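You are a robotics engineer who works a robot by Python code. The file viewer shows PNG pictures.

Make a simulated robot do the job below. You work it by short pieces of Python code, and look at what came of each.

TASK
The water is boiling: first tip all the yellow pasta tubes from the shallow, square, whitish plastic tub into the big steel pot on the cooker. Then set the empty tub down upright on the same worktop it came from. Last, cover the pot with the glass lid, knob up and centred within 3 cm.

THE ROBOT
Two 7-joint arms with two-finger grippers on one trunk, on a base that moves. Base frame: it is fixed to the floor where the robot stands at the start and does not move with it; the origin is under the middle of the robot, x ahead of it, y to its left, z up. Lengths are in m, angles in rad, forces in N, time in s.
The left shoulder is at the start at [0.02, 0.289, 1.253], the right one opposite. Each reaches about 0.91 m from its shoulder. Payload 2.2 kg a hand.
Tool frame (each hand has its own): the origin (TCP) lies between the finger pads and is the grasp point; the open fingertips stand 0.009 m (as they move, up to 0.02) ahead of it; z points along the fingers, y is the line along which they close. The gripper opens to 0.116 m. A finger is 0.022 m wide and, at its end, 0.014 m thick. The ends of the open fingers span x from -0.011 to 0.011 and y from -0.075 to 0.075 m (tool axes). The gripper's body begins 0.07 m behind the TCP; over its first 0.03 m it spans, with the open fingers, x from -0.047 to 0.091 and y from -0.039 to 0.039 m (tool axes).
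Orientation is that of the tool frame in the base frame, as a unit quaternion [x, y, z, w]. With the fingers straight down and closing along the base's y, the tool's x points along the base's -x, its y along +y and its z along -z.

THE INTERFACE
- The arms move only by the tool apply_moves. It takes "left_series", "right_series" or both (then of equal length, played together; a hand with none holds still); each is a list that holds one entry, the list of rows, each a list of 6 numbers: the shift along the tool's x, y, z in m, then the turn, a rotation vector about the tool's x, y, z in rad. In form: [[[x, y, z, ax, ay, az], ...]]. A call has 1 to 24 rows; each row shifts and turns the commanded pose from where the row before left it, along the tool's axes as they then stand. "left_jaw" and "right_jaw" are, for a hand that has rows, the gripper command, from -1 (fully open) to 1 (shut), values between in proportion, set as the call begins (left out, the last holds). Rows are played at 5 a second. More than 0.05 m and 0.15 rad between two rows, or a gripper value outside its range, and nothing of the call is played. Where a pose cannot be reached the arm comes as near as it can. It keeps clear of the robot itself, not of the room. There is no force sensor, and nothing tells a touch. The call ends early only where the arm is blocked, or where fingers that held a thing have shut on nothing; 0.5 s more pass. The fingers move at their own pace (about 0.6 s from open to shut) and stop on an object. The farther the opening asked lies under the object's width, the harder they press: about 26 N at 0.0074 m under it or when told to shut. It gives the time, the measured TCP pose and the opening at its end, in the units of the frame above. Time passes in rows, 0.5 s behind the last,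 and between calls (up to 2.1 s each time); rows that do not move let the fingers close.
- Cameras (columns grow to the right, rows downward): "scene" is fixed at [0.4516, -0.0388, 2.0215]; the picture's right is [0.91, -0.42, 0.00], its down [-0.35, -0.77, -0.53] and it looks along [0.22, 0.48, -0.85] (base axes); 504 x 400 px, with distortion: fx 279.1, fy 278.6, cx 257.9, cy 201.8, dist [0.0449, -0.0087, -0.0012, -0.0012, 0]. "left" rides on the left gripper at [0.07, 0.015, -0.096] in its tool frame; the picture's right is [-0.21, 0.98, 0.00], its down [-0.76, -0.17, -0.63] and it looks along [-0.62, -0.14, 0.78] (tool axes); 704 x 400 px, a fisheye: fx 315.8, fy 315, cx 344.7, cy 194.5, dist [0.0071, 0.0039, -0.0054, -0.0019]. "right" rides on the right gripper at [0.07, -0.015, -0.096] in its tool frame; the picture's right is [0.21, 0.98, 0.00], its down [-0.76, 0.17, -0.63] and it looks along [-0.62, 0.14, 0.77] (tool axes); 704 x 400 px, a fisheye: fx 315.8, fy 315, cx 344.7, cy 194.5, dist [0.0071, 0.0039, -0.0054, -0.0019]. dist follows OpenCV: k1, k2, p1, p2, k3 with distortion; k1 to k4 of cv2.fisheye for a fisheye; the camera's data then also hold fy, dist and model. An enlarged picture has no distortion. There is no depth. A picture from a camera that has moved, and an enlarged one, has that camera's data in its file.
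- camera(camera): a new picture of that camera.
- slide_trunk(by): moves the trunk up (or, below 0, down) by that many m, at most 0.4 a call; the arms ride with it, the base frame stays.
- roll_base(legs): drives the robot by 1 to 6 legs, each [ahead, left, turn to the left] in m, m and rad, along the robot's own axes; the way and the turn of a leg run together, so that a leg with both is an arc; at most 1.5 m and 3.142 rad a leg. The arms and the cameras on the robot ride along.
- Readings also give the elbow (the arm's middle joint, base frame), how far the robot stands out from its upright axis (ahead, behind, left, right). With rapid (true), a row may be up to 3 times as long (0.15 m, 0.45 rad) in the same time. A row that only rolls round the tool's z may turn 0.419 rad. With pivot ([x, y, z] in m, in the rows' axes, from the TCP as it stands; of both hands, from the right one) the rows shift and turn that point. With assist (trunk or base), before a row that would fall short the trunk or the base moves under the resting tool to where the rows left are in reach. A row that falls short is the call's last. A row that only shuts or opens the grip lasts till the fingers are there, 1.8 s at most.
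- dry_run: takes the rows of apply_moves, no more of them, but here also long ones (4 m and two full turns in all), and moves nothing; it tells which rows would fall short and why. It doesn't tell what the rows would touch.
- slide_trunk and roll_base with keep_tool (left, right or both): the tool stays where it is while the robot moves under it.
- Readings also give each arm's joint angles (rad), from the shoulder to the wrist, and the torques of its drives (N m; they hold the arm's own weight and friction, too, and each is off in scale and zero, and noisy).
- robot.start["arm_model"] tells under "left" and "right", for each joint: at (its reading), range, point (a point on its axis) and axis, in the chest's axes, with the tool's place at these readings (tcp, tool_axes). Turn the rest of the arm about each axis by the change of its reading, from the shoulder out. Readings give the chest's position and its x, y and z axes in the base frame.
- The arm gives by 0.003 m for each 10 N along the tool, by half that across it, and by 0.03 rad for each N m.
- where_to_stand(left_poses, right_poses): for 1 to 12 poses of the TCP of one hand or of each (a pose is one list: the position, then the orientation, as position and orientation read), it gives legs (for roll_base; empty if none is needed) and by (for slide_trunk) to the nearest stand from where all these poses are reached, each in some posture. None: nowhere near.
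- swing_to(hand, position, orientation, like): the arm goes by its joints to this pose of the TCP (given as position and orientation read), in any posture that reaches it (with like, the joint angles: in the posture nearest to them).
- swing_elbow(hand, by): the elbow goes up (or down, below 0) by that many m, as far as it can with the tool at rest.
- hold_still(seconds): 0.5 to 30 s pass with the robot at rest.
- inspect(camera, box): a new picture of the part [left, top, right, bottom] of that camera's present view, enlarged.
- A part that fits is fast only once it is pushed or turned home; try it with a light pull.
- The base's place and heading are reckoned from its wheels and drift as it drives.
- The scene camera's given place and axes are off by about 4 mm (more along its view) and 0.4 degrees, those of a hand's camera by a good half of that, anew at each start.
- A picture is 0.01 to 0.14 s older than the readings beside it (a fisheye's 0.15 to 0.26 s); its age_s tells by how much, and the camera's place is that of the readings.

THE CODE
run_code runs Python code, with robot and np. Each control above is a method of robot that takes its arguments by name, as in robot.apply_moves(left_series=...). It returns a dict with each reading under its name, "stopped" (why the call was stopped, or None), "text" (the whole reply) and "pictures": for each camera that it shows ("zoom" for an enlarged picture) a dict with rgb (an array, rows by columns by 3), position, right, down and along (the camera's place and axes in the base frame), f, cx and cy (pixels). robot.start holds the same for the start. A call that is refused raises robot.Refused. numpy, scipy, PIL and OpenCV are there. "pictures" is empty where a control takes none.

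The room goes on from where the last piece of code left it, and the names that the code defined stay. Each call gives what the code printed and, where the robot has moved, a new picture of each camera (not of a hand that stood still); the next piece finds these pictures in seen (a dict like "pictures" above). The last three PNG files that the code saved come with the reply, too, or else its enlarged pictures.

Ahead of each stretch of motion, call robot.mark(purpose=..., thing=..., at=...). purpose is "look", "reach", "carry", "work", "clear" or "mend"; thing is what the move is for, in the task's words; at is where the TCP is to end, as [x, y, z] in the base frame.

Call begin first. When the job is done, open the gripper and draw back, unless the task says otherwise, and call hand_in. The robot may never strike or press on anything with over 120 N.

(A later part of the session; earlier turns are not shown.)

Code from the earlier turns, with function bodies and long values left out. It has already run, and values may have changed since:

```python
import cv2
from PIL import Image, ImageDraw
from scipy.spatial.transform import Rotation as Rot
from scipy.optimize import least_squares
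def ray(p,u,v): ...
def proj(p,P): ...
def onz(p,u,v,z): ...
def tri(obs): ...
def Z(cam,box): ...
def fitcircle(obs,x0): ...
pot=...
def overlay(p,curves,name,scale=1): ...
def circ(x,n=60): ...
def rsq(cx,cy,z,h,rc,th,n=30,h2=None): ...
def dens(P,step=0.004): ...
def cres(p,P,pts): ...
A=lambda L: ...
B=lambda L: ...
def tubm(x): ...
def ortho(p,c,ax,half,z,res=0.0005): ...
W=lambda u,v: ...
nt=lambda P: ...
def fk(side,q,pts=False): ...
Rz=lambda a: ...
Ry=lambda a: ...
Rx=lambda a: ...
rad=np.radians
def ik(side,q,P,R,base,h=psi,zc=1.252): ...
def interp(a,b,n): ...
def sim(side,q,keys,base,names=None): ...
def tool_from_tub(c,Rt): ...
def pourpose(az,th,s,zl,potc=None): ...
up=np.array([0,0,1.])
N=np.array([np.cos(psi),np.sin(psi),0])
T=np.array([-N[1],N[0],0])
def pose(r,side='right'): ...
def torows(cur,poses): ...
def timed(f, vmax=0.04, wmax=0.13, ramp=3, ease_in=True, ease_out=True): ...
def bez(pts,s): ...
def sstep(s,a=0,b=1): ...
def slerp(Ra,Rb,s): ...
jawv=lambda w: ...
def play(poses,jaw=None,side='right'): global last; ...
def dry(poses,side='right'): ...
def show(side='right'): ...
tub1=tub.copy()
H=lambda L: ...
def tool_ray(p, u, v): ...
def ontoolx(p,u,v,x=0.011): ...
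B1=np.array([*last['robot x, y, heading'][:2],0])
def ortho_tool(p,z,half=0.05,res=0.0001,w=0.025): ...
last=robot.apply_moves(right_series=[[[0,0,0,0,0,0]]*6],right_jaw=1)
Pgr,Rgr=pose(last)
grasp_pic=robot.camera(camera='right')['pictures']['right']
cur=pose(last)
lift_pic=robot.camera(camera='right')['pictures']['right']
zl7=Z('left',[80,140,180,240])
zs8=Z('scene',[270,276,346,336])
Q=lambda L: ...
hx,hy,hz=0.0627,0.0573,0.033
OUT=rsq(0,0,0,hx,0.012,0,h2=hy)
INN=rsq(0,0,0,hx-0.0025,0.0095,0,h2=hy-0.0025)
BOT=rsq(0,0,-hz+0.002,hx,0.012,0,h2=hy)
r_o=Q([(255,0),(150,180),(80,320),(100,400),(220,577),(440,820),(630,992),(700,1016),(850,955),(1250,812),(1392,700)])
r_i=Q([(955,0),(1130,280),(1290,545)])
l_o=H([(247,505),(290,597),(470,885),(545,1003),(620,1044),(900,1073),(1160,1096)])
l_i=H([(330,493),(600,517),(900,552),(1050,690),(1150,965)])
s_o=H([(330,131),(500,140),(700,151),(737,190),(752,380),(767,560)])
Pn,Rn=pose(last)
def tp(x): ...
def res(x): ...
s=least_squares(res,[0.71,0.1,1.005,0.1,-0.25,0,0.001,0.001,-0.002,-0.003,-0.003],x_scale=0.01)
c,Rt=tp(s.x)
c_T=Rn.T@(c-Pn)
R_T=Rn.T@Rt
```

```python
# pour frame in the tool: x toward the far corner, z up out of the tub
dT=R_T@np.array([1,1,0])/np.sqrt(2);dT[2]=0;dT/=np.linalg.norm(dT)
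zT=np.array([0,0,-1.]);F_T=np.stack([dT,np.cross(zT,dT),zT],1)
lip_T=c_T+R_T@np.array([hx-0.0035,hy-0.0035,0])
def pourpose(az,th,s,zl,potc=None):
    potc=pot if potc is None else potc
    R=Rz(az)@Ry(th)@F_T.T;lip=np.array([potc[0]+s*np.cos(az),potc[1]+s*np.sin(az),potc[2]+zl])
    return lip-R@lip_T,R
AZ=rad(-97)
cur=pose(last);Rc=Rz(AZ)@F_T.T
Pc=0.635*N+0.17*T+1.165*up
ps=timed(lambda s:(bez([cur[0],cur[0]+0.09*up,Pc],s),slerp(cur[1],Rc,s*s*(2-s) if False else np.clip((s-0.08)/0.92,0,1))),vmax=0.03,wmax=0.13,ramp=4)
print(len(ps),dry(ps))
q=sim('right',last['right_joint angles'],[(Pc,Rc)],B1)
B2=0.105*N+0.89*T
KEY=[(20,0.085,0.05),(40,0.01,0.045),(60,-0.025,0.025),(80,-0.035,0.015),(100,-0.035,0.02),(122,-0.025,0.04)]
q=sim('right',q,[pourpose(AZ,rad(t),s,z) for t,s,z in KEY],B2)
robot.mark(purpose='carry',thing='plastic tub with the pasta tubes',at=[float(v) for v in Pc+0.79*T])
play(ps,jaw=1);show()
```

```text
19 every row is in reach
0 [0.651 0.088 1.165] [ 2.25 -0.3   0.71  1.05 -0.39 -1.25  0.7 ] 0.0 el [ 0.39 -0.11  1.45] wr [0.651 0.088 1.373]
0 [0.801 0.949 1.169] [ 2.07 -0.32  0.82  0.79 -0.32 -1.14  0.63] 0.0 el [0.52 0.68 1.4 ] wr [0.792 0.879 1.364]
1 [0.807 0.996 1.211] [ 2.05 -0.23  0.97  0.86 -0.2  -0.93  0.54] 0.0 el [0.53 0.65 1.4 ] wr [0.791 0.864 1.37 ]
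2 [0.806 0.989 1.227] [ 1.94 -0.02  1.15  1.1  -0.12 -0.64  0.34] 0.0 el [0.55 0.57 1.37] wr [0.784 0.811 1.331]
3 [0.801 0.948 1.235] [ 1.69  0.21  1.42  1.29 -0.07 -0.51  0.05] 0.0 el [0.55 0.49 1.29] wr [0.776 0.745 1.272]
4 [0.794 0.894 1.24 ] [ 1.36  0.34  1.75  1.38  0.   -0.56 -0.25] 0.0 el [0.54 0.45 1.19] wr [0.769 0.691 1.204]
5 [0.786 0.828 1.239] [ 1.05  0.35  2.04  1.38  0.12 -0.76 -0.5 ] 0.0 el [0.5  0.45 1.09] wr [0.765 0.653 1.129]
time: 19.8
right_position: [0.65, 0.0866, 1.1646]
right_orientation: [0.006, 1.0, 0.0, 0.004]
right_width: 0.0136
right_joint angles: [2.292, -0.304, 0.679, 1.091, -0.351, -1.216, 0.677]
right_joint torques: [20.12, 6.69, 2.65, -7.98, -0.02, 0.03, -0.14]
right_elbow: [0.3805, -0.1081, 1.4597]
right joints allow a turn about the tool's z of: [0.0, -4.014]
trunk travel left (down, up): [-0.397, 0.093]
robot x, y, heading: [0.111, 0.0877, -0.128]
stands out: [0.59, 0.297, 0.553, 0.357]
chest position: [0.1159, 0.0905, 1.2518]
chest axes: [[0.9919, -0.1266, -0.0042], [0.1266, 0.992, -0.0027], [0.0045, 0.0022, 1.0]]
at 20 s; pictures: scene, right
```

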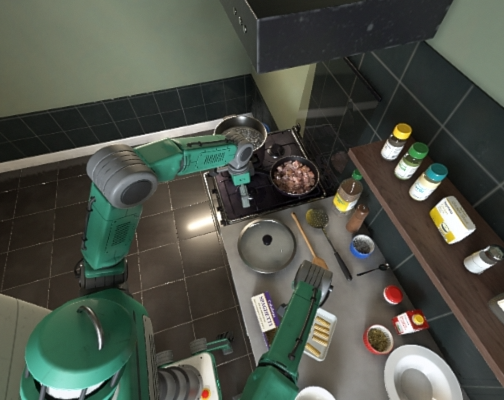

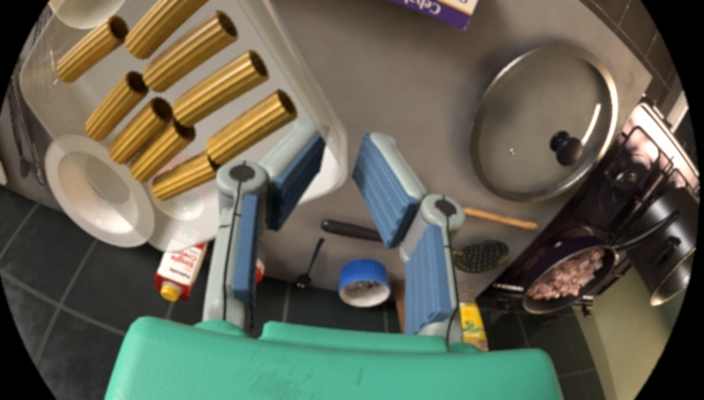

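```python
zk=Z('right',[460,30,630,210])
last=robot.roll_base(legs=[[0.006,0.79,0.0]]);print(last['text'])
now=robot.camera(camera='right')['pictures']['right'];nowl=robot.camera(camera='left')['pictures']['left']
overlay(now,[circ(pot,120)],'a.png',2);overlay(nowl,[circ(pot,120)],'b.png',2)
Image.fromarray(zk['rgb']).save('c.png')
```

```text
time: 24.9
left_position: [0.7384, 1.2768, 1.2137]
left_orientation: [0.061, 0.998, 0.0, -0.001]
left_width: 0.1145
left_joint angles: [2.717, 0.061, -0.452, 1.707, 0.15, -1.026, -0.515]
left_joint torques: [14.13, -4.72, -1.4, -7.79, 0.07, 0.13, 0.07]
left_elbow: [0.4484, 1.1622, 1.5731]
right_position: [0.7569, 0.8619, 1.1641]
right_orientation: [0.003, 1.0, 0.002, 0.003]
right_width: 0.0136
right_joint angles: [2.244, -0.243, 0.792, 1.1, -0.499, -1.244, 0.75]
right_joint torques: [20.57, 5.64, 3.94, -7.6, 0.16, -0.07, -0.06]
right_elbow: [0.497, 0.6478, 1.4516]
trunk travel left (down, up): [-0.397, 0.093]
robot x, y, heading: [0.2169, 0.8673, -0.12]
stands out: [0.59, 0.298, 0.549, 0.356]
chest position: [0.2223, 0.8659, 1.2526]
chest axes: [[0.9925, -0.1218, -0.0042], [0.1218, 0.9925, -0.002], [0.0044, 0.0015, 1.0]]
at 25 s; pictures: scene, right, left, a.png, b.png, c.png
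```

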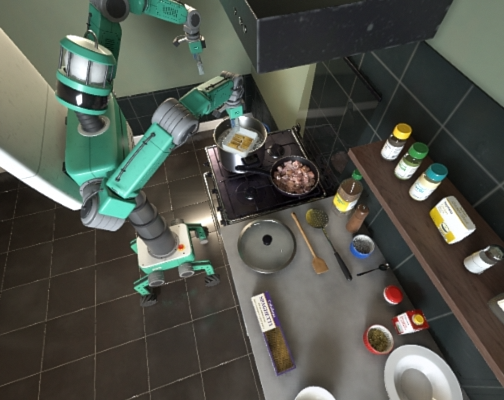

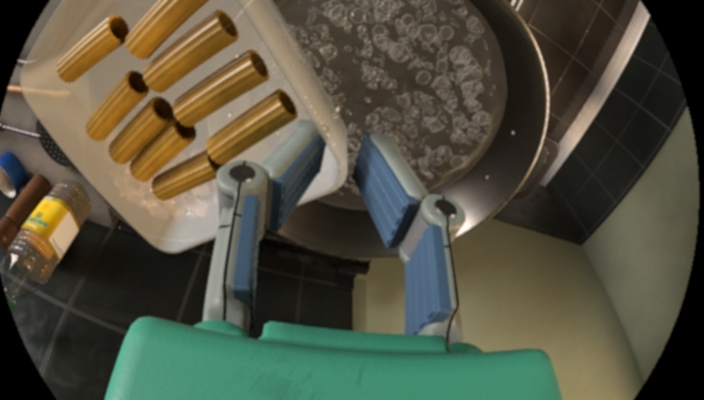

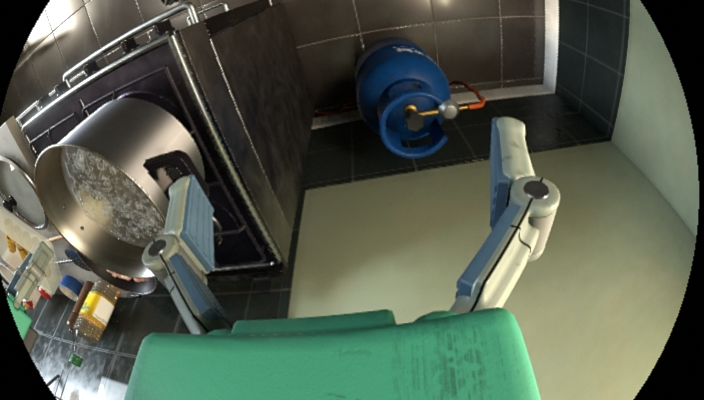

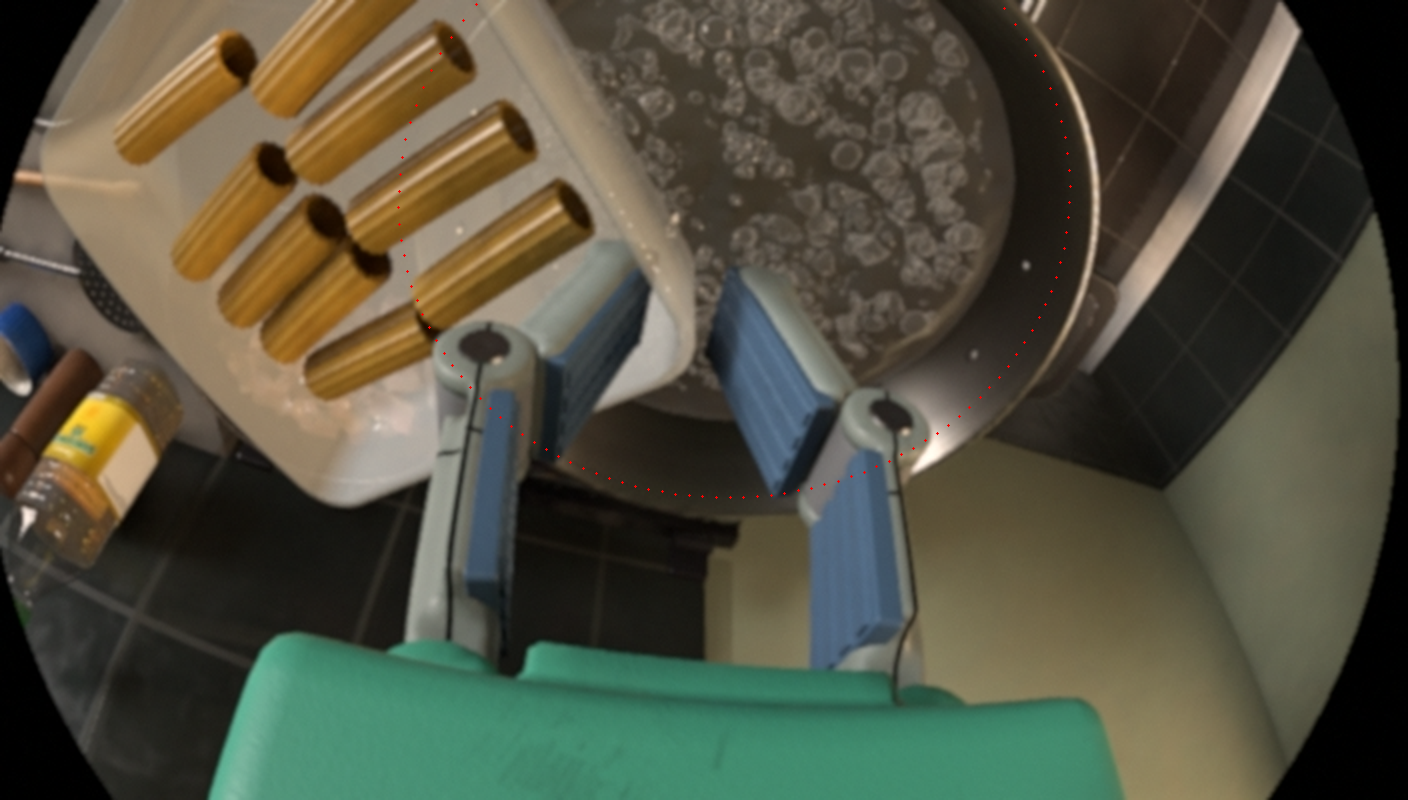

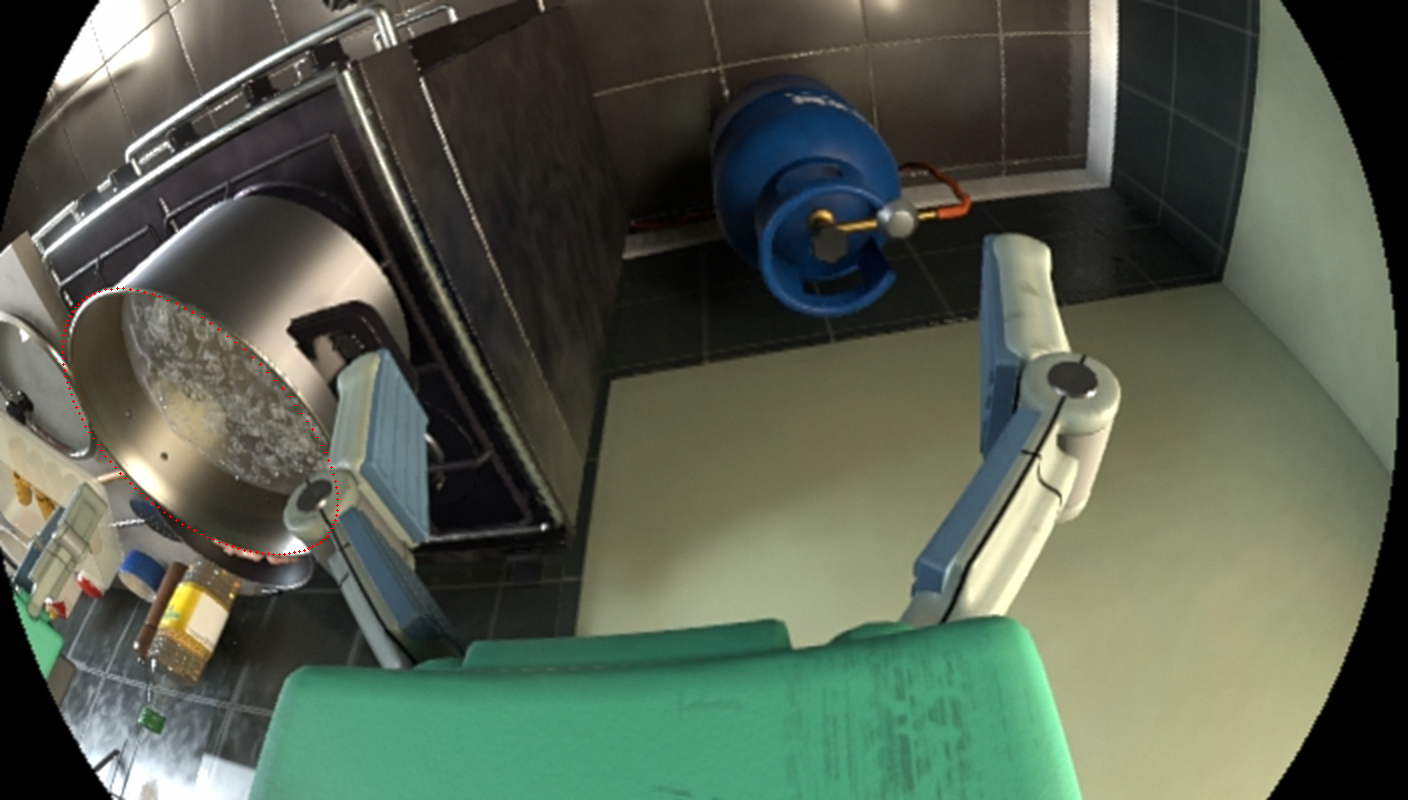

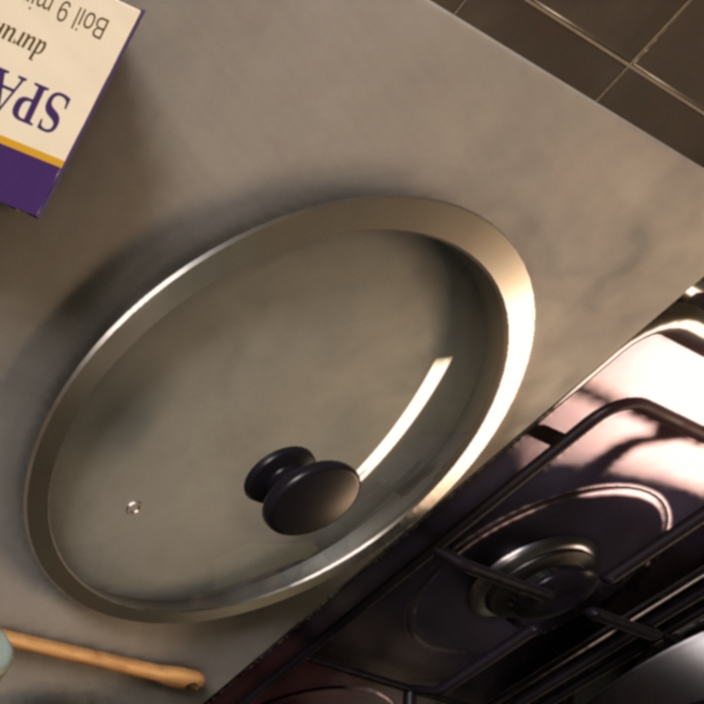

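```python
pr=H([(1020,0),(1078,100),(1101,210),(1085,305),(1040,382),(920,473),(780,515),(650,511),(540,478)])
pl=H([(68,345),(120,289),(200,313),(270,372),(130,478),(210,535),(285,556)])
pot2,rr=fitcircle([(now,pr),(nowl,pl)],pot);print(pot2,rr)
s=least_squares(lambda x:np.array(cres(now,circ([*x,0.1253],720),pr)),pot[:3],x_scale=0.01);print('right only',s.x,s.fun.round(1))
from scipy.interpolate import PchipInterpolator as PC
cur=pose(last)
print('lip now',cur[0]+cur[1]@lip_T)
tubpts=np.vstack([dens(rsq(0,0,z,hx,0.001,0,h2=hy),0.005) for z in (0,-hz/2,-hz)]+[np.array([[x,y,-hz] for x in np.linspace(-hx,hx,20) for y in np.linspace(-hy,hy,20)])])@R_T.T+c_T
body=np.array([[x,y,z] for x in np.linspace(-0.05,0.095,10) for y in np.linspace(-0.058,0.058,9) for z in np.linspace(-0.07,-0.16,7)])
def clear(P,R,pc):
    rim=circ(pc,120);hd=np.array([[x,y,1.04] for x in np.linspace(0.73,0.81,5) for y in np.linspace(0.72,0.77,4)])+np.r_[pc[:2]-pot[:2],0]
    ob=np.vstack([rim,hd]);f=lambda X:np.linalg.norm((X@R.T+P)[:,None]-ob[None],axis=2).min()
    return round(f(tubpts),3),round(f(body),3),round(f(np.array([[0,0,-0.207]]))-0.07,3)
```

```text
[0.7915 0.8965 1.0698 0.1301] [ 1.5 -1.   0.8  2.2  1.3 -2.3 -2.1  0.3  6.3 -2.6 -0.7 -0.5 -2.8 -3.5
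 -4.5 -4.8]
right only [0.7856 0.8907 1.0804] [-0.5 -1.8  1.   2.7  1.8 -2.3 -2.9 -1.6  3.2]
lip now [0.7318 0.7057 1.1633]
at 25 s; pictures: none, as the robot has not moved
```

```python
potc=np.array([0.787,0.892,1.076,0.1253])
KEY=[(20,0.085,0.05),(40,0.015,0.042),(60,-0.02,0.025),(80,-0.032,0.012),(100,-0.032,0.014),(122,-0.022,0.035)]
kp=[cur[0]]+[pourpose(AZ,rad(t),s,z,potc)[0] for t,s,z in KEY]
kp[1]=kp[1]-0.012*N;kp[2]=kp[2]-0.006*N
kt=[0]+[k[0] for k in KEY];ku=[-15]+kt[1:]
fP=PC(ku,np.array(kp));fT=PC(ku,kt)
pourf=lambda u:(fP(u),Rz(AZ)@Ry(rad(float(fT(u))))@F_T.T)
for u in range(-15,123,9): print(u,round(float(fT(u))),fP(u),clear(*pourf(u),potc))
p1=timed(lambda s:pourf(-15+55*s),vmax=0.022,wmax=0.09)
p2=timed(lambda s:pourf(40+82*s),vmax=0.025,wmax=0.067)
print(len(p1),len(p2),dry(p1[1::2]+p2[1::2]))
```

```text
-15 0 [0.7569 0.8619 1.1641] (np.float64(0.054), np.float64(0.158), np.float64(0.236))
-6 3 [0.7671 0.8886 1.1654] (np.float64(0.049), np.float64(0.155), np.float64(0.242))
3 8 [0.7762 0.9134 1.1689] (np.float64(0.038), np.float64(0.153), np.float64(0.247))
12 14 [0.7841 0.9365 1.1742] (np.float64(0.032), np.float64(0.151), np.float64(0.25))
21 21 [0.7907 0.9581 1.181 ] (np.float64(0.052), np.float64(0.149), np.float64(0.251))
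30 29 [0.7965 0.9822 1.1987] (np.float64(0.06), np.float64(0.155), np.float64(0.254))
39 39 [0.8008 0.997  1.2182] (np.float64(0.066), np.float64(0.158), np.float64(0.249))
48 48 [0.804  0.9957 1.2288] (np.float64(0.066), np.float64(0.155), np.float64(0.231))
57 57 [0.8061 0.9913 1.2363] (np.float64(0.063), np.float64(0.148), np.float64(0.208))
66 66 [0.8056 0.9819 1.2402] (np.float64(0.058), np.float64(0.138), np.float64(0.18))
75 75 [0.803  0.9621 1.2427] (np.float64(0.058), np.float64(0.127), np.float64(0.15))
84 84 [0.8003 0.9404 1.2442] (np.float64(0.059), np.float64(0.114), np.float64(0.122))
93 93 [0.7973 0.9158 1.2453] (np.float64(0.06), np.float64(0.095), np.float64(0.098))
102 102 [0.7941 0.8899 1.2456] (np.float64(0.063), np.float64(0.077), np.float64(0.079))
111 111 [0.7908 0.8635 1.2456] (np.float64(0.07), np.float64(0.062), np.float64(0.065))
120 120 [0.7875 0.8361 1.2452] (np.float64(0.083), np.float64(0.051), np.float64(0.052))
11 24 every row is in reach
at 25 s; pictures: scene
```

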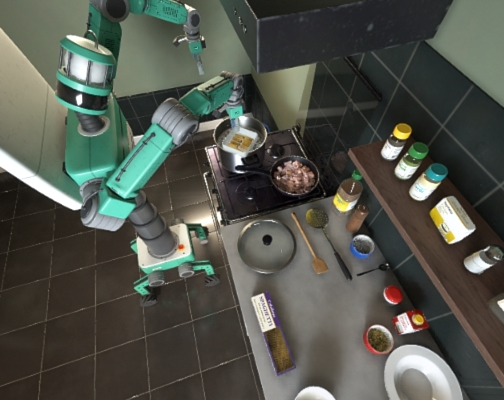

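```python
robot.mark(purpose='work',thing='tip the pasta tubes from the tub into the steel pot',at=[float(v) for v in p2[-1][0]])
play(p1,jaw=1);show();print(p1[-1][0])
now=robot.camera(camera='right')['pictures']['right']
overlay(now,[circ(potc,120)],'a.png',2)
Image.fromarray(Z('scene',[190,80,300,180])['rgb']).resize((1008,792),Image.LANCZOS).save('b.png')
```

```text
time: 27.5
right_position: [0.803, 0.9993, 1.2209]
right_orientation: [0.005, 0.94, 0.338, 0.041]
right_width: 0.0136
right_joint angles: [2.058, -0.218, 1.038, 0.883, -0.29, -0.922, 0.6]
right_joint torques: [22.1, 4.19, 5.85, -7.08, 0.61, 0.47, -0.05]
right_elbow: [0.529, 0.6421, 1.4024]
right joints allow a turn about the tool's z of: [2.269, -3.84]
trunk travel left (down, up): [-0.397, 0.093]
robot x, y, heading: [0.2169, 0.8677, -0.12]
stands out: [0.623, 0.298, 0.552, 0.354]
chest position: [0.2225, 0.867, 1.253]
chest axes: [[0.9925, -0.1218, -0.0045], [0.1218, 0.9925, -0.0026], [0.0048, 0.0021, 1.0]]
[0.8012 0.9971 1.2196]
at 27 s; pictures: scene, right, left, a.png, b.png
```

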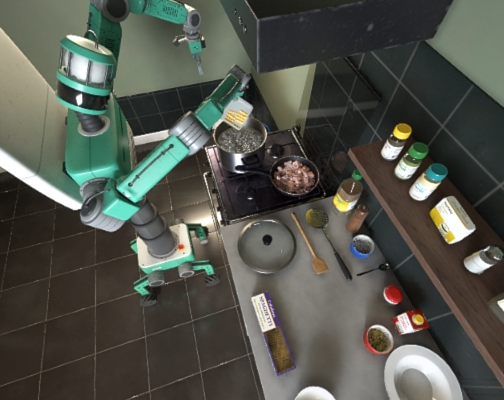

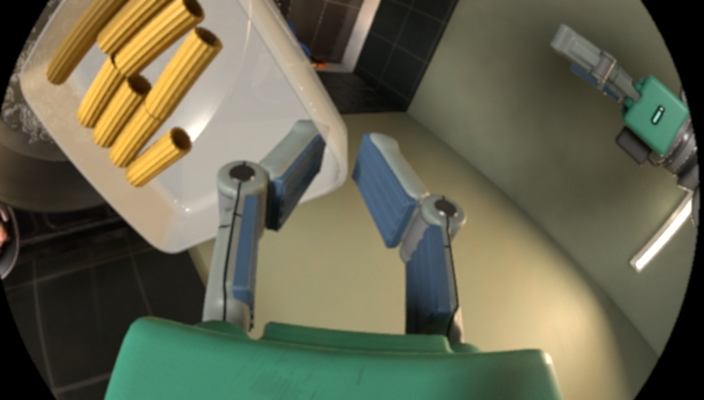

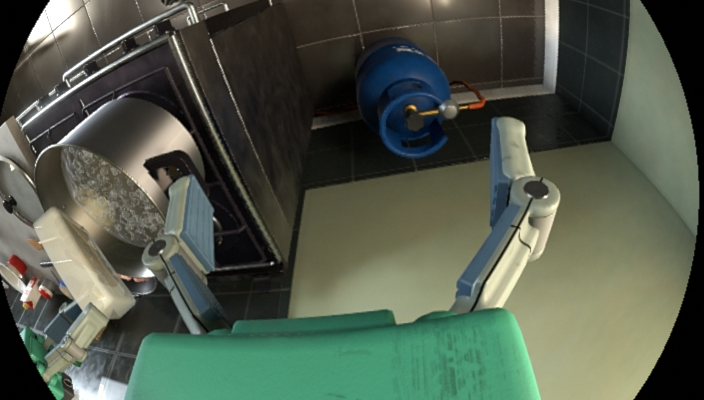

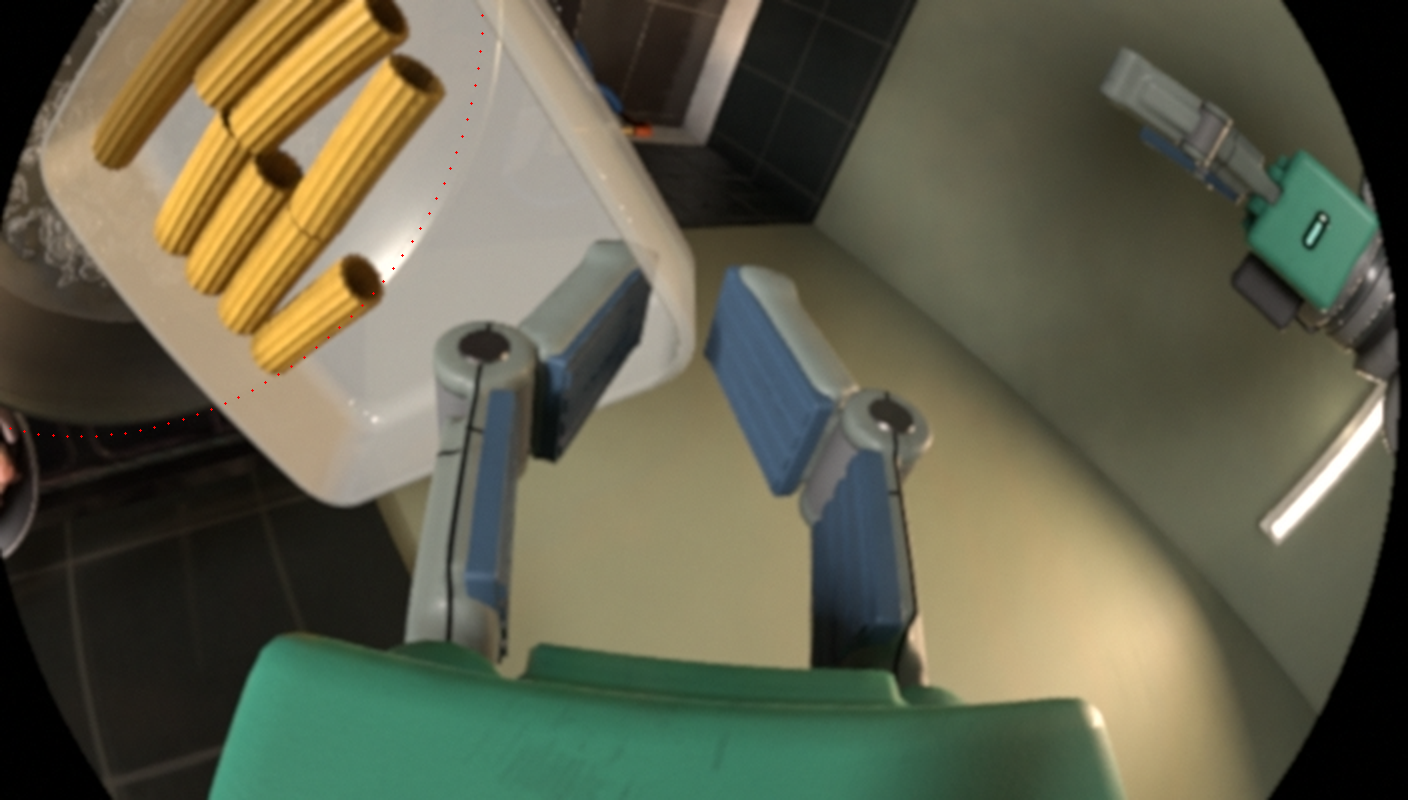

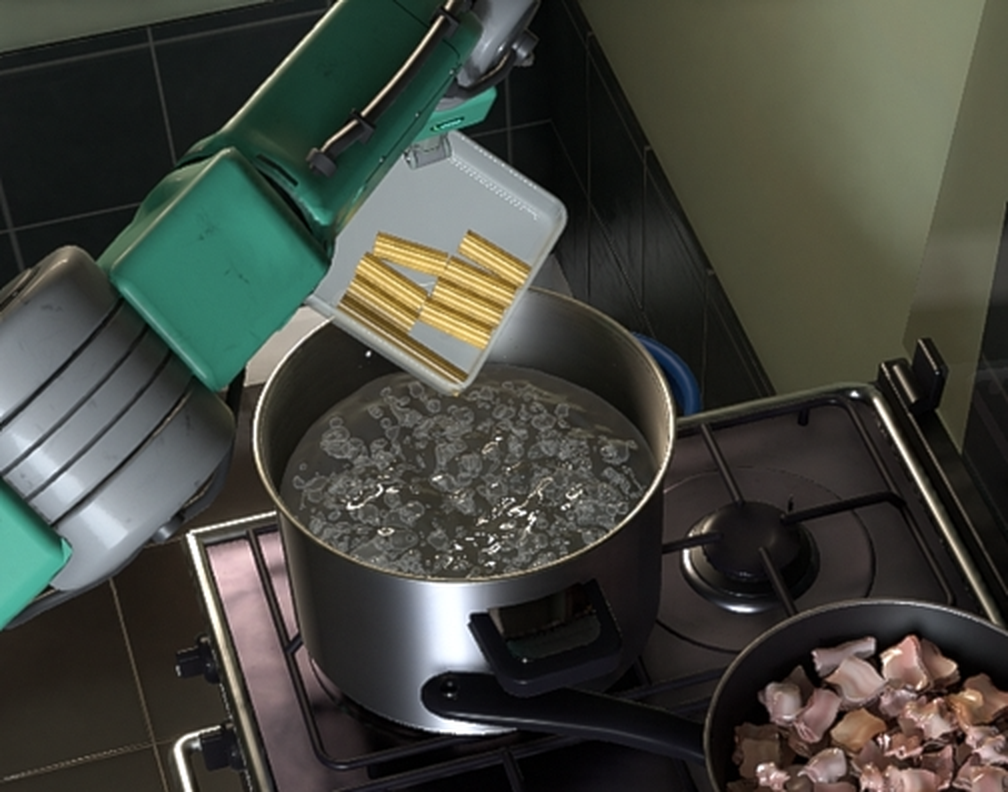

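```python
play(p2,jaw=1);show();print(p2[-1][0])
Image.fromarray(Z('scene',[190,80,300,180])['rgb']).resize((1008,792),Image.LANCZOS).save('b.png')
Image.fromarray(Z('left',[30,120,190,300])['rgb']).save('c.png')
```

```text
time: 32.6
right_position: [0.7842, 0.8308, 1.2434]
right_orientation: [0.004, 0.484, 0.87, 0.1]
right_width: 0.0132
right_joint angles: [1.004, 0.312, 2.14, 1.405, -0.01, -0.73, -0.421]
right_joint torques: [22.15, -1.78, 8.0, 4.68, 0.78, -0.35, -0.02]
right_elbow: [0.4946, 0.4527, 1.0777]
right joints allow a turn about the tool's z of: [4.014, -2.967]
trunk travel left (down, up): [-0.397, 0.093]
robot x, y, heading: [0.2169, 0.8677, -0.12]
stands out: [0.624, 0.298, 0.552, 0.457]
chest position: [0.2213, 0.8639, 1.252]
chest axes: [[0.9925, -0.1219, -0.0044], [0.1219, 0.9925, -0.0012], [0.0046, 0.0007, 1.0]]
[0.7867 0.8298 1.245 ]
at 33 s; pictures: scene, right, b.png, c.png
```

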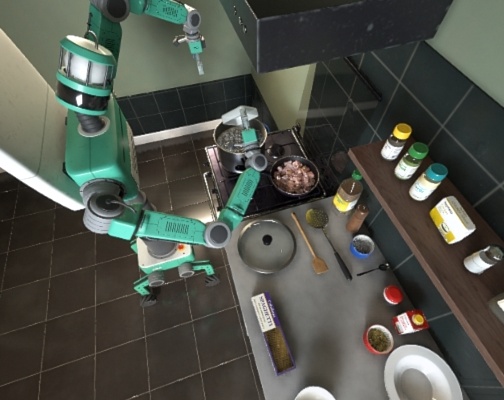

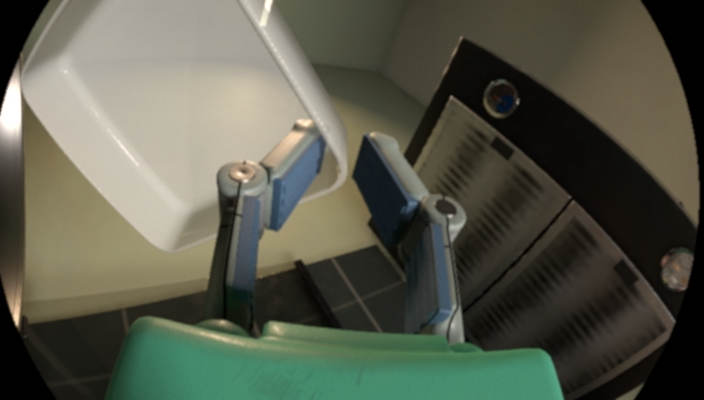

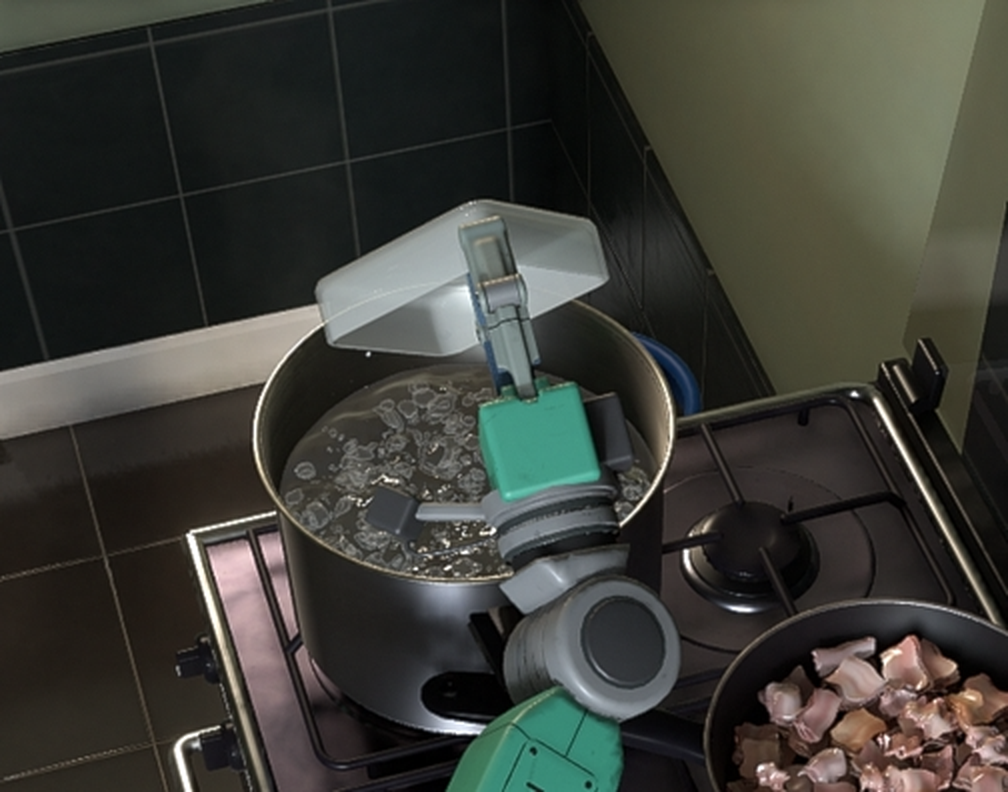

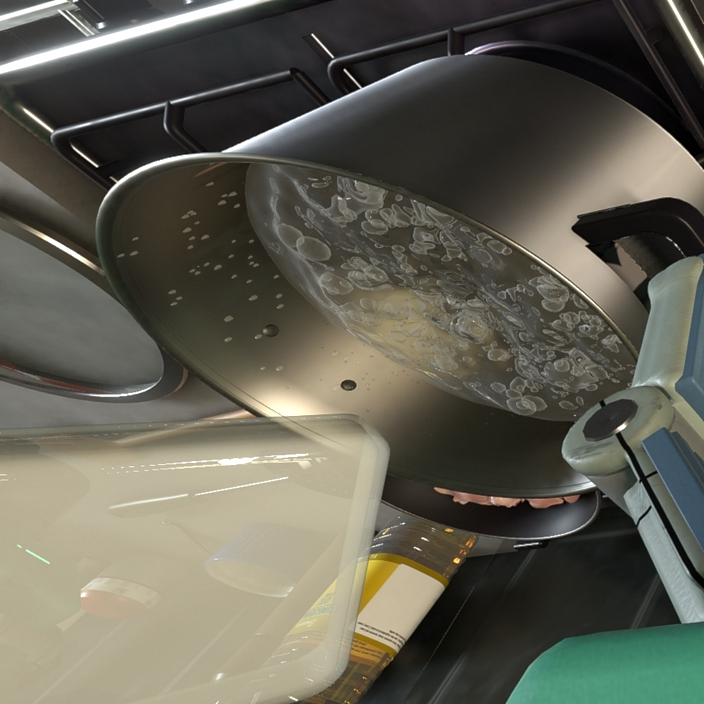

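```python
cur=pose(last)
Pl=np.array([0.745,0.785,1.235]);Rl=Rz(AZ)@F_T.T
Pset=Pgr+np.array([0.012,0.02,0]);Rset=Rz(rad(5))@Rgr
f=lambda s:(bez([cur[0],cur[0]+np.array([0,0.03,0.06]),Pl+np.array([0.01,0.03,0.04]),Pl],s),slerp(cur[1],Rl,s))
pb=timed(f,vmax=0.03,wmax=0.14,ramp=2)
print(len(pb),[tuple(float(v) for v in clear(*p,potc)) for p in pb]);t=dry(pb);print(t)
if 'every row' in t and min(min(clear(*p,potc)) for p in pb)>0.03:
    robot.mark(purpose='carry',thing='empty plastic tub, back to the worktop',at=[float(v) for v in Pset])
    play(pb,jaw=1);show()
    now=robot.camera(camera='right')['pictures']['right']
    uv=proj(now,circ(potc));print(uv.min(0),uv.max(0))
    zp=Z('right',[int(uv[:,0].min())-8,max(0,int(uv[:,1].min())-8),int(uv[:,0].max())+8,int(uv[:,1].max())+8])
    overlay(zp,[circ(potc,120)],'a.png',2)
    Image.fromarray(Z('scene',[190,100,330,235])['rgb']).resize((1008,792),Image.LANCZOS).save('b.png')
```

```text
17 [(0.089, 0.06, 0.062), (0.1, 0.084, 0.094), (0.101, 0.106, 0.122), (0.094, 0.122, 0.15), (0.075, 0.137, 0.176), (0.059, 0.151, 0.201), (0.051, 0.165, 0.224), (0.046, 0.177, 0.245), (0.045, 0.19, 0.262), (0.058, 0.201, 0.277), (0.079, 0.21, 0.289), (0.099, 0.218, 0.297), (0.114, 0.225, 0.302), (0.124, 0.229, 0.304), (0.128, 0.232, 0.303), (0.127, 0.231, 0.299), (0.125, 0.229, 0.296)]
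every row is in reach
time: 37.5
right_position: [0.7449, 0.7855, 1.2349]
right_orientation: [0.007, 1.0, -0.001, -0.001]
right_width: 0.0137
right_joint angles: [2.339, -0.026, 0.878, 1.227, -0.59, -1.356, 0.74]
right_joint torques: [19.85, 4.85, 4.27, -6.96, 0.01, 0.05, -0.08]
right_elbow: [0.4782, 0.5765, 1.4927]
right joints allow a turn about the tool's z of: [2.269, -4.014]
trunk travel left (down, up): [-0.397, 0.093]
robot x, y, heading: [0.2169, 0.8677, -0.12]
stands out: [0.589, 0.298, 0.552, 0.354]
chest position: [0.2226, 0.8661, 1.2517]
chest axes: [[0.9925, -0.1219, -0.0042], [0.1219, 0.9925, -0.0021], [0.0044, 0.0016, 1.0]]
[312.9828  -2.3317] [560.9151 229.3225]
at 38 s; pictures: scene, right, a.png, b.png
```

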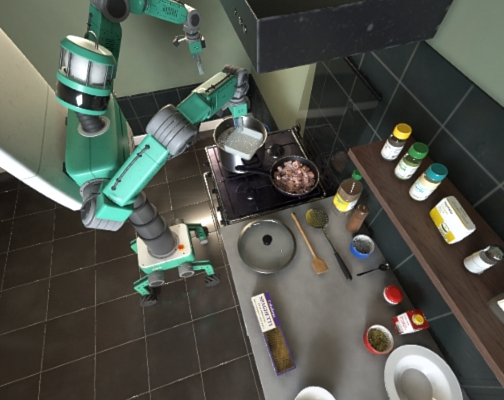

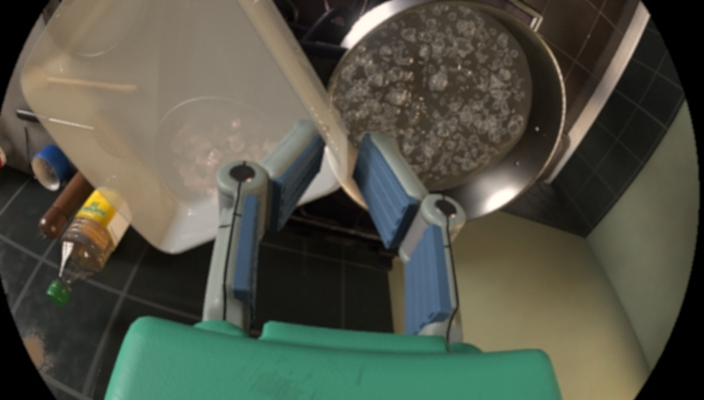

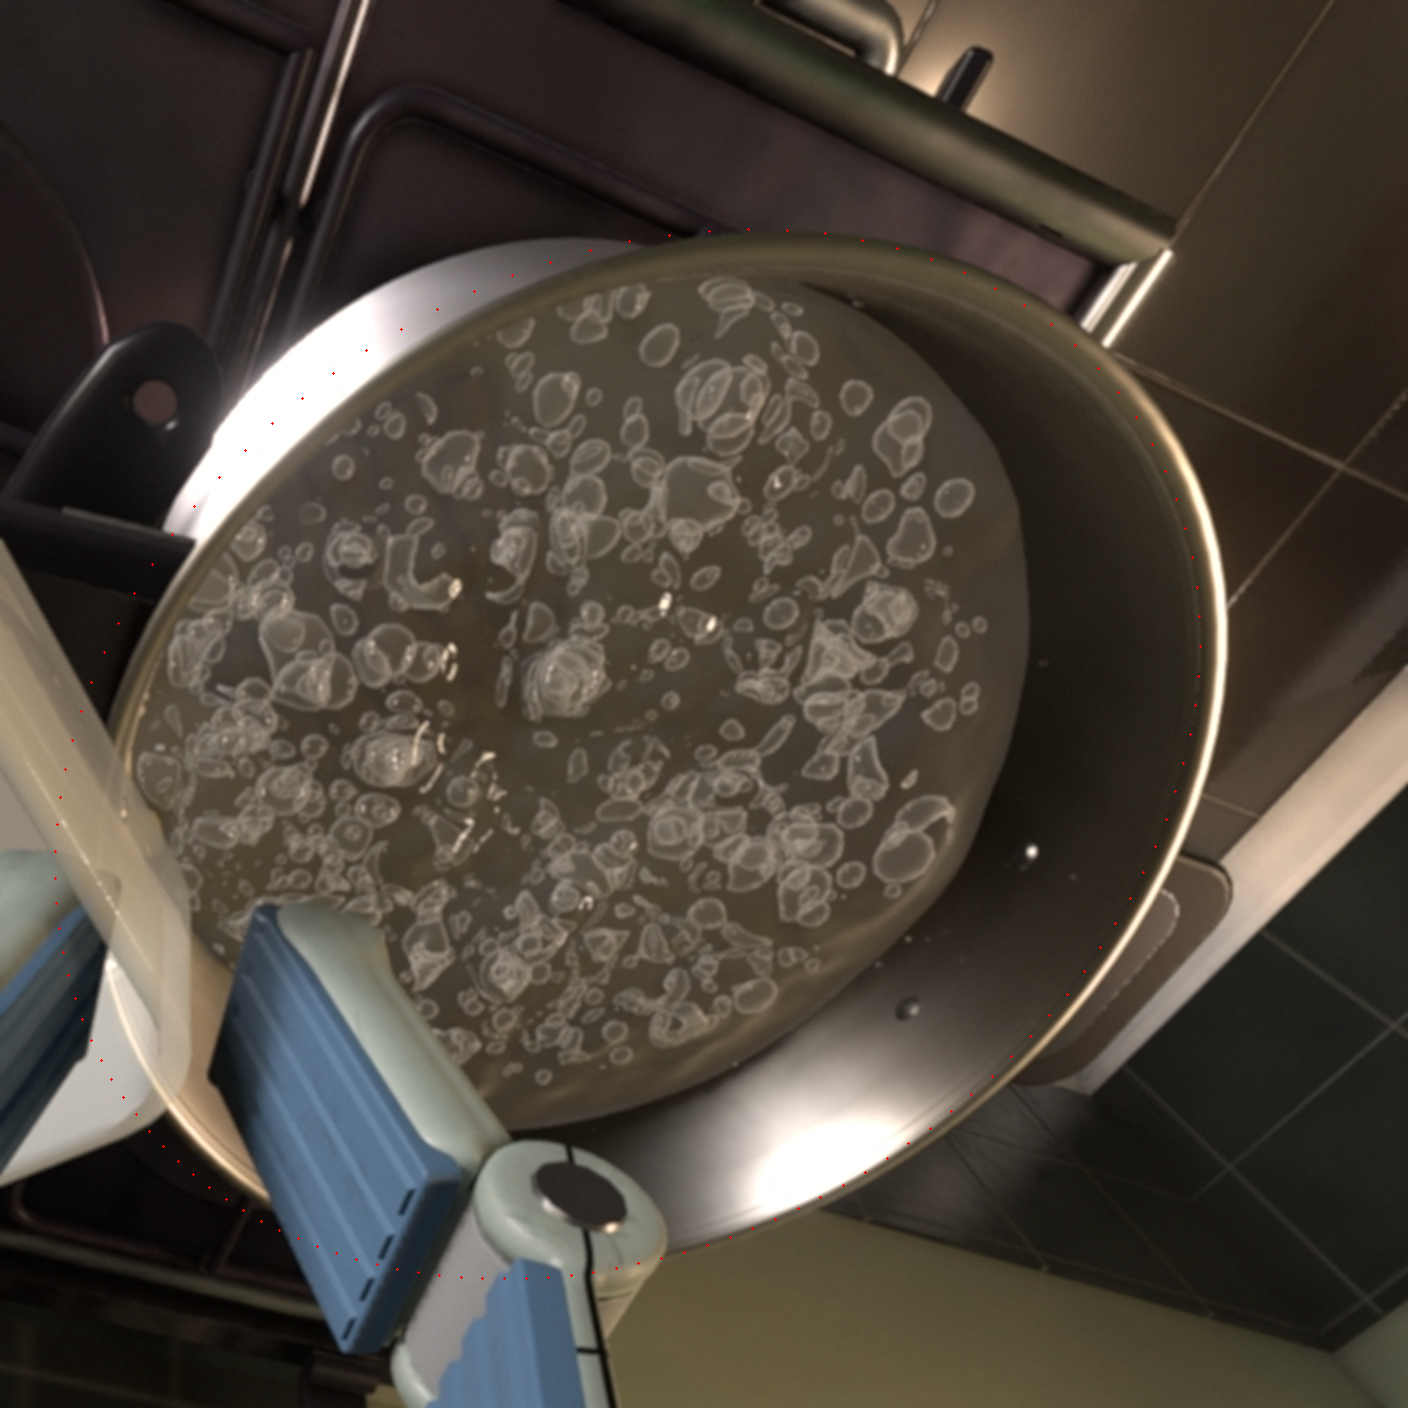

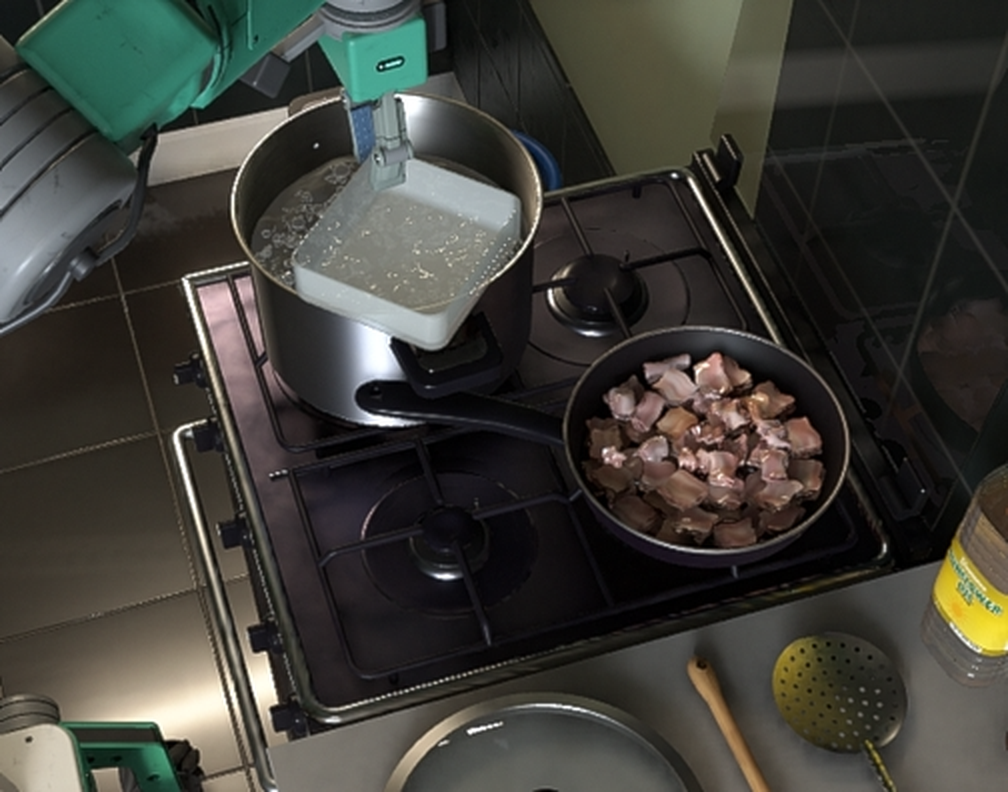

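```python
pz=H([(800,231),(1000,277),(1140,385),(1228,620),(1180,860),(1020,1078),(830,1202),(680,1256),(240,1187),(165,1105),(104,960),(115,700),(195,545),(350,400),(550,277)])
pot3,rr=fitcircle([(zp,pz),(nowl,pl)],pot);print(pot3,rr)
for r_ in (0.1233,0.1253,0.127):
    s=least_squares(lambda x:np.array(cres(zp,circ([*x,r_],720),pz)),pot[:3],x_scale=0.01);print('right only',r_,s.x,s.fun.round(1))
im=np.mean([Z('right',[304,0,568,237])['rgb'].astype(float) for i in range(3)],0)
y=cv2.GaussianBlur((im[...,0]+im[...,1])/2-im[...,2]*1.13,(0,0),2.0)
lo,hi=np.percentile(y[180:520,100:480],[2,99.5])
Image.fromarray(cv2.applyColorMap((np.clip((y-lo)/(hi-lo),0,1)*255).astype(np.uint8),cv2.COLORMAP_INFERNO)[...,::-1]).save('a.png')
Image.fromarray(Z('left',[40,30,300,300])['rgb']).save('b.png')
Image.fromarray(Z('scene',[100,150,260,330])['rgb']).resize((1008,792),Image.LANCZOS).save('c.png')
```

```text
[0.7869 0.9006 1.0717 0.1263] [ 0.9 -0.9 -1.9 -0.5  2.4  3.2  0.5  0.1  0.1 -2.1 -3.2  3.1  3.9 -2.3
  1.3 -2.6 -1.4 -0.6 -2.2 -2.6 -3.  -2.4]
right only 0.1233 [0.7842 0.8974 1.0782] [ 0.8 -1.1 -2.  -0.7  2.1  3.   0.2 -0.2 -0.2 -2.3 -3.5  2.9  3.8 -2.4
  1.2]
right only 0.1253 [0.786  0.8995 1.0741] [ 0.8 -1.1 -2.  -0.7  2.1  3.   0.2 -0.2 -0.2 -2.3 -3.5  2.9  3.8 -2.4
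  1.2]
right only 0.127 [0.7875 0.9012 1.0706] [ 0.8 -1.1 -2.  -0.7  2.1  3.   0.2 -0.2 -0.2 -2.3 -3.5  2.9  3.8 -2.4
  1.2]
at 38 s; pictures: a.png, b.png, c.png
```

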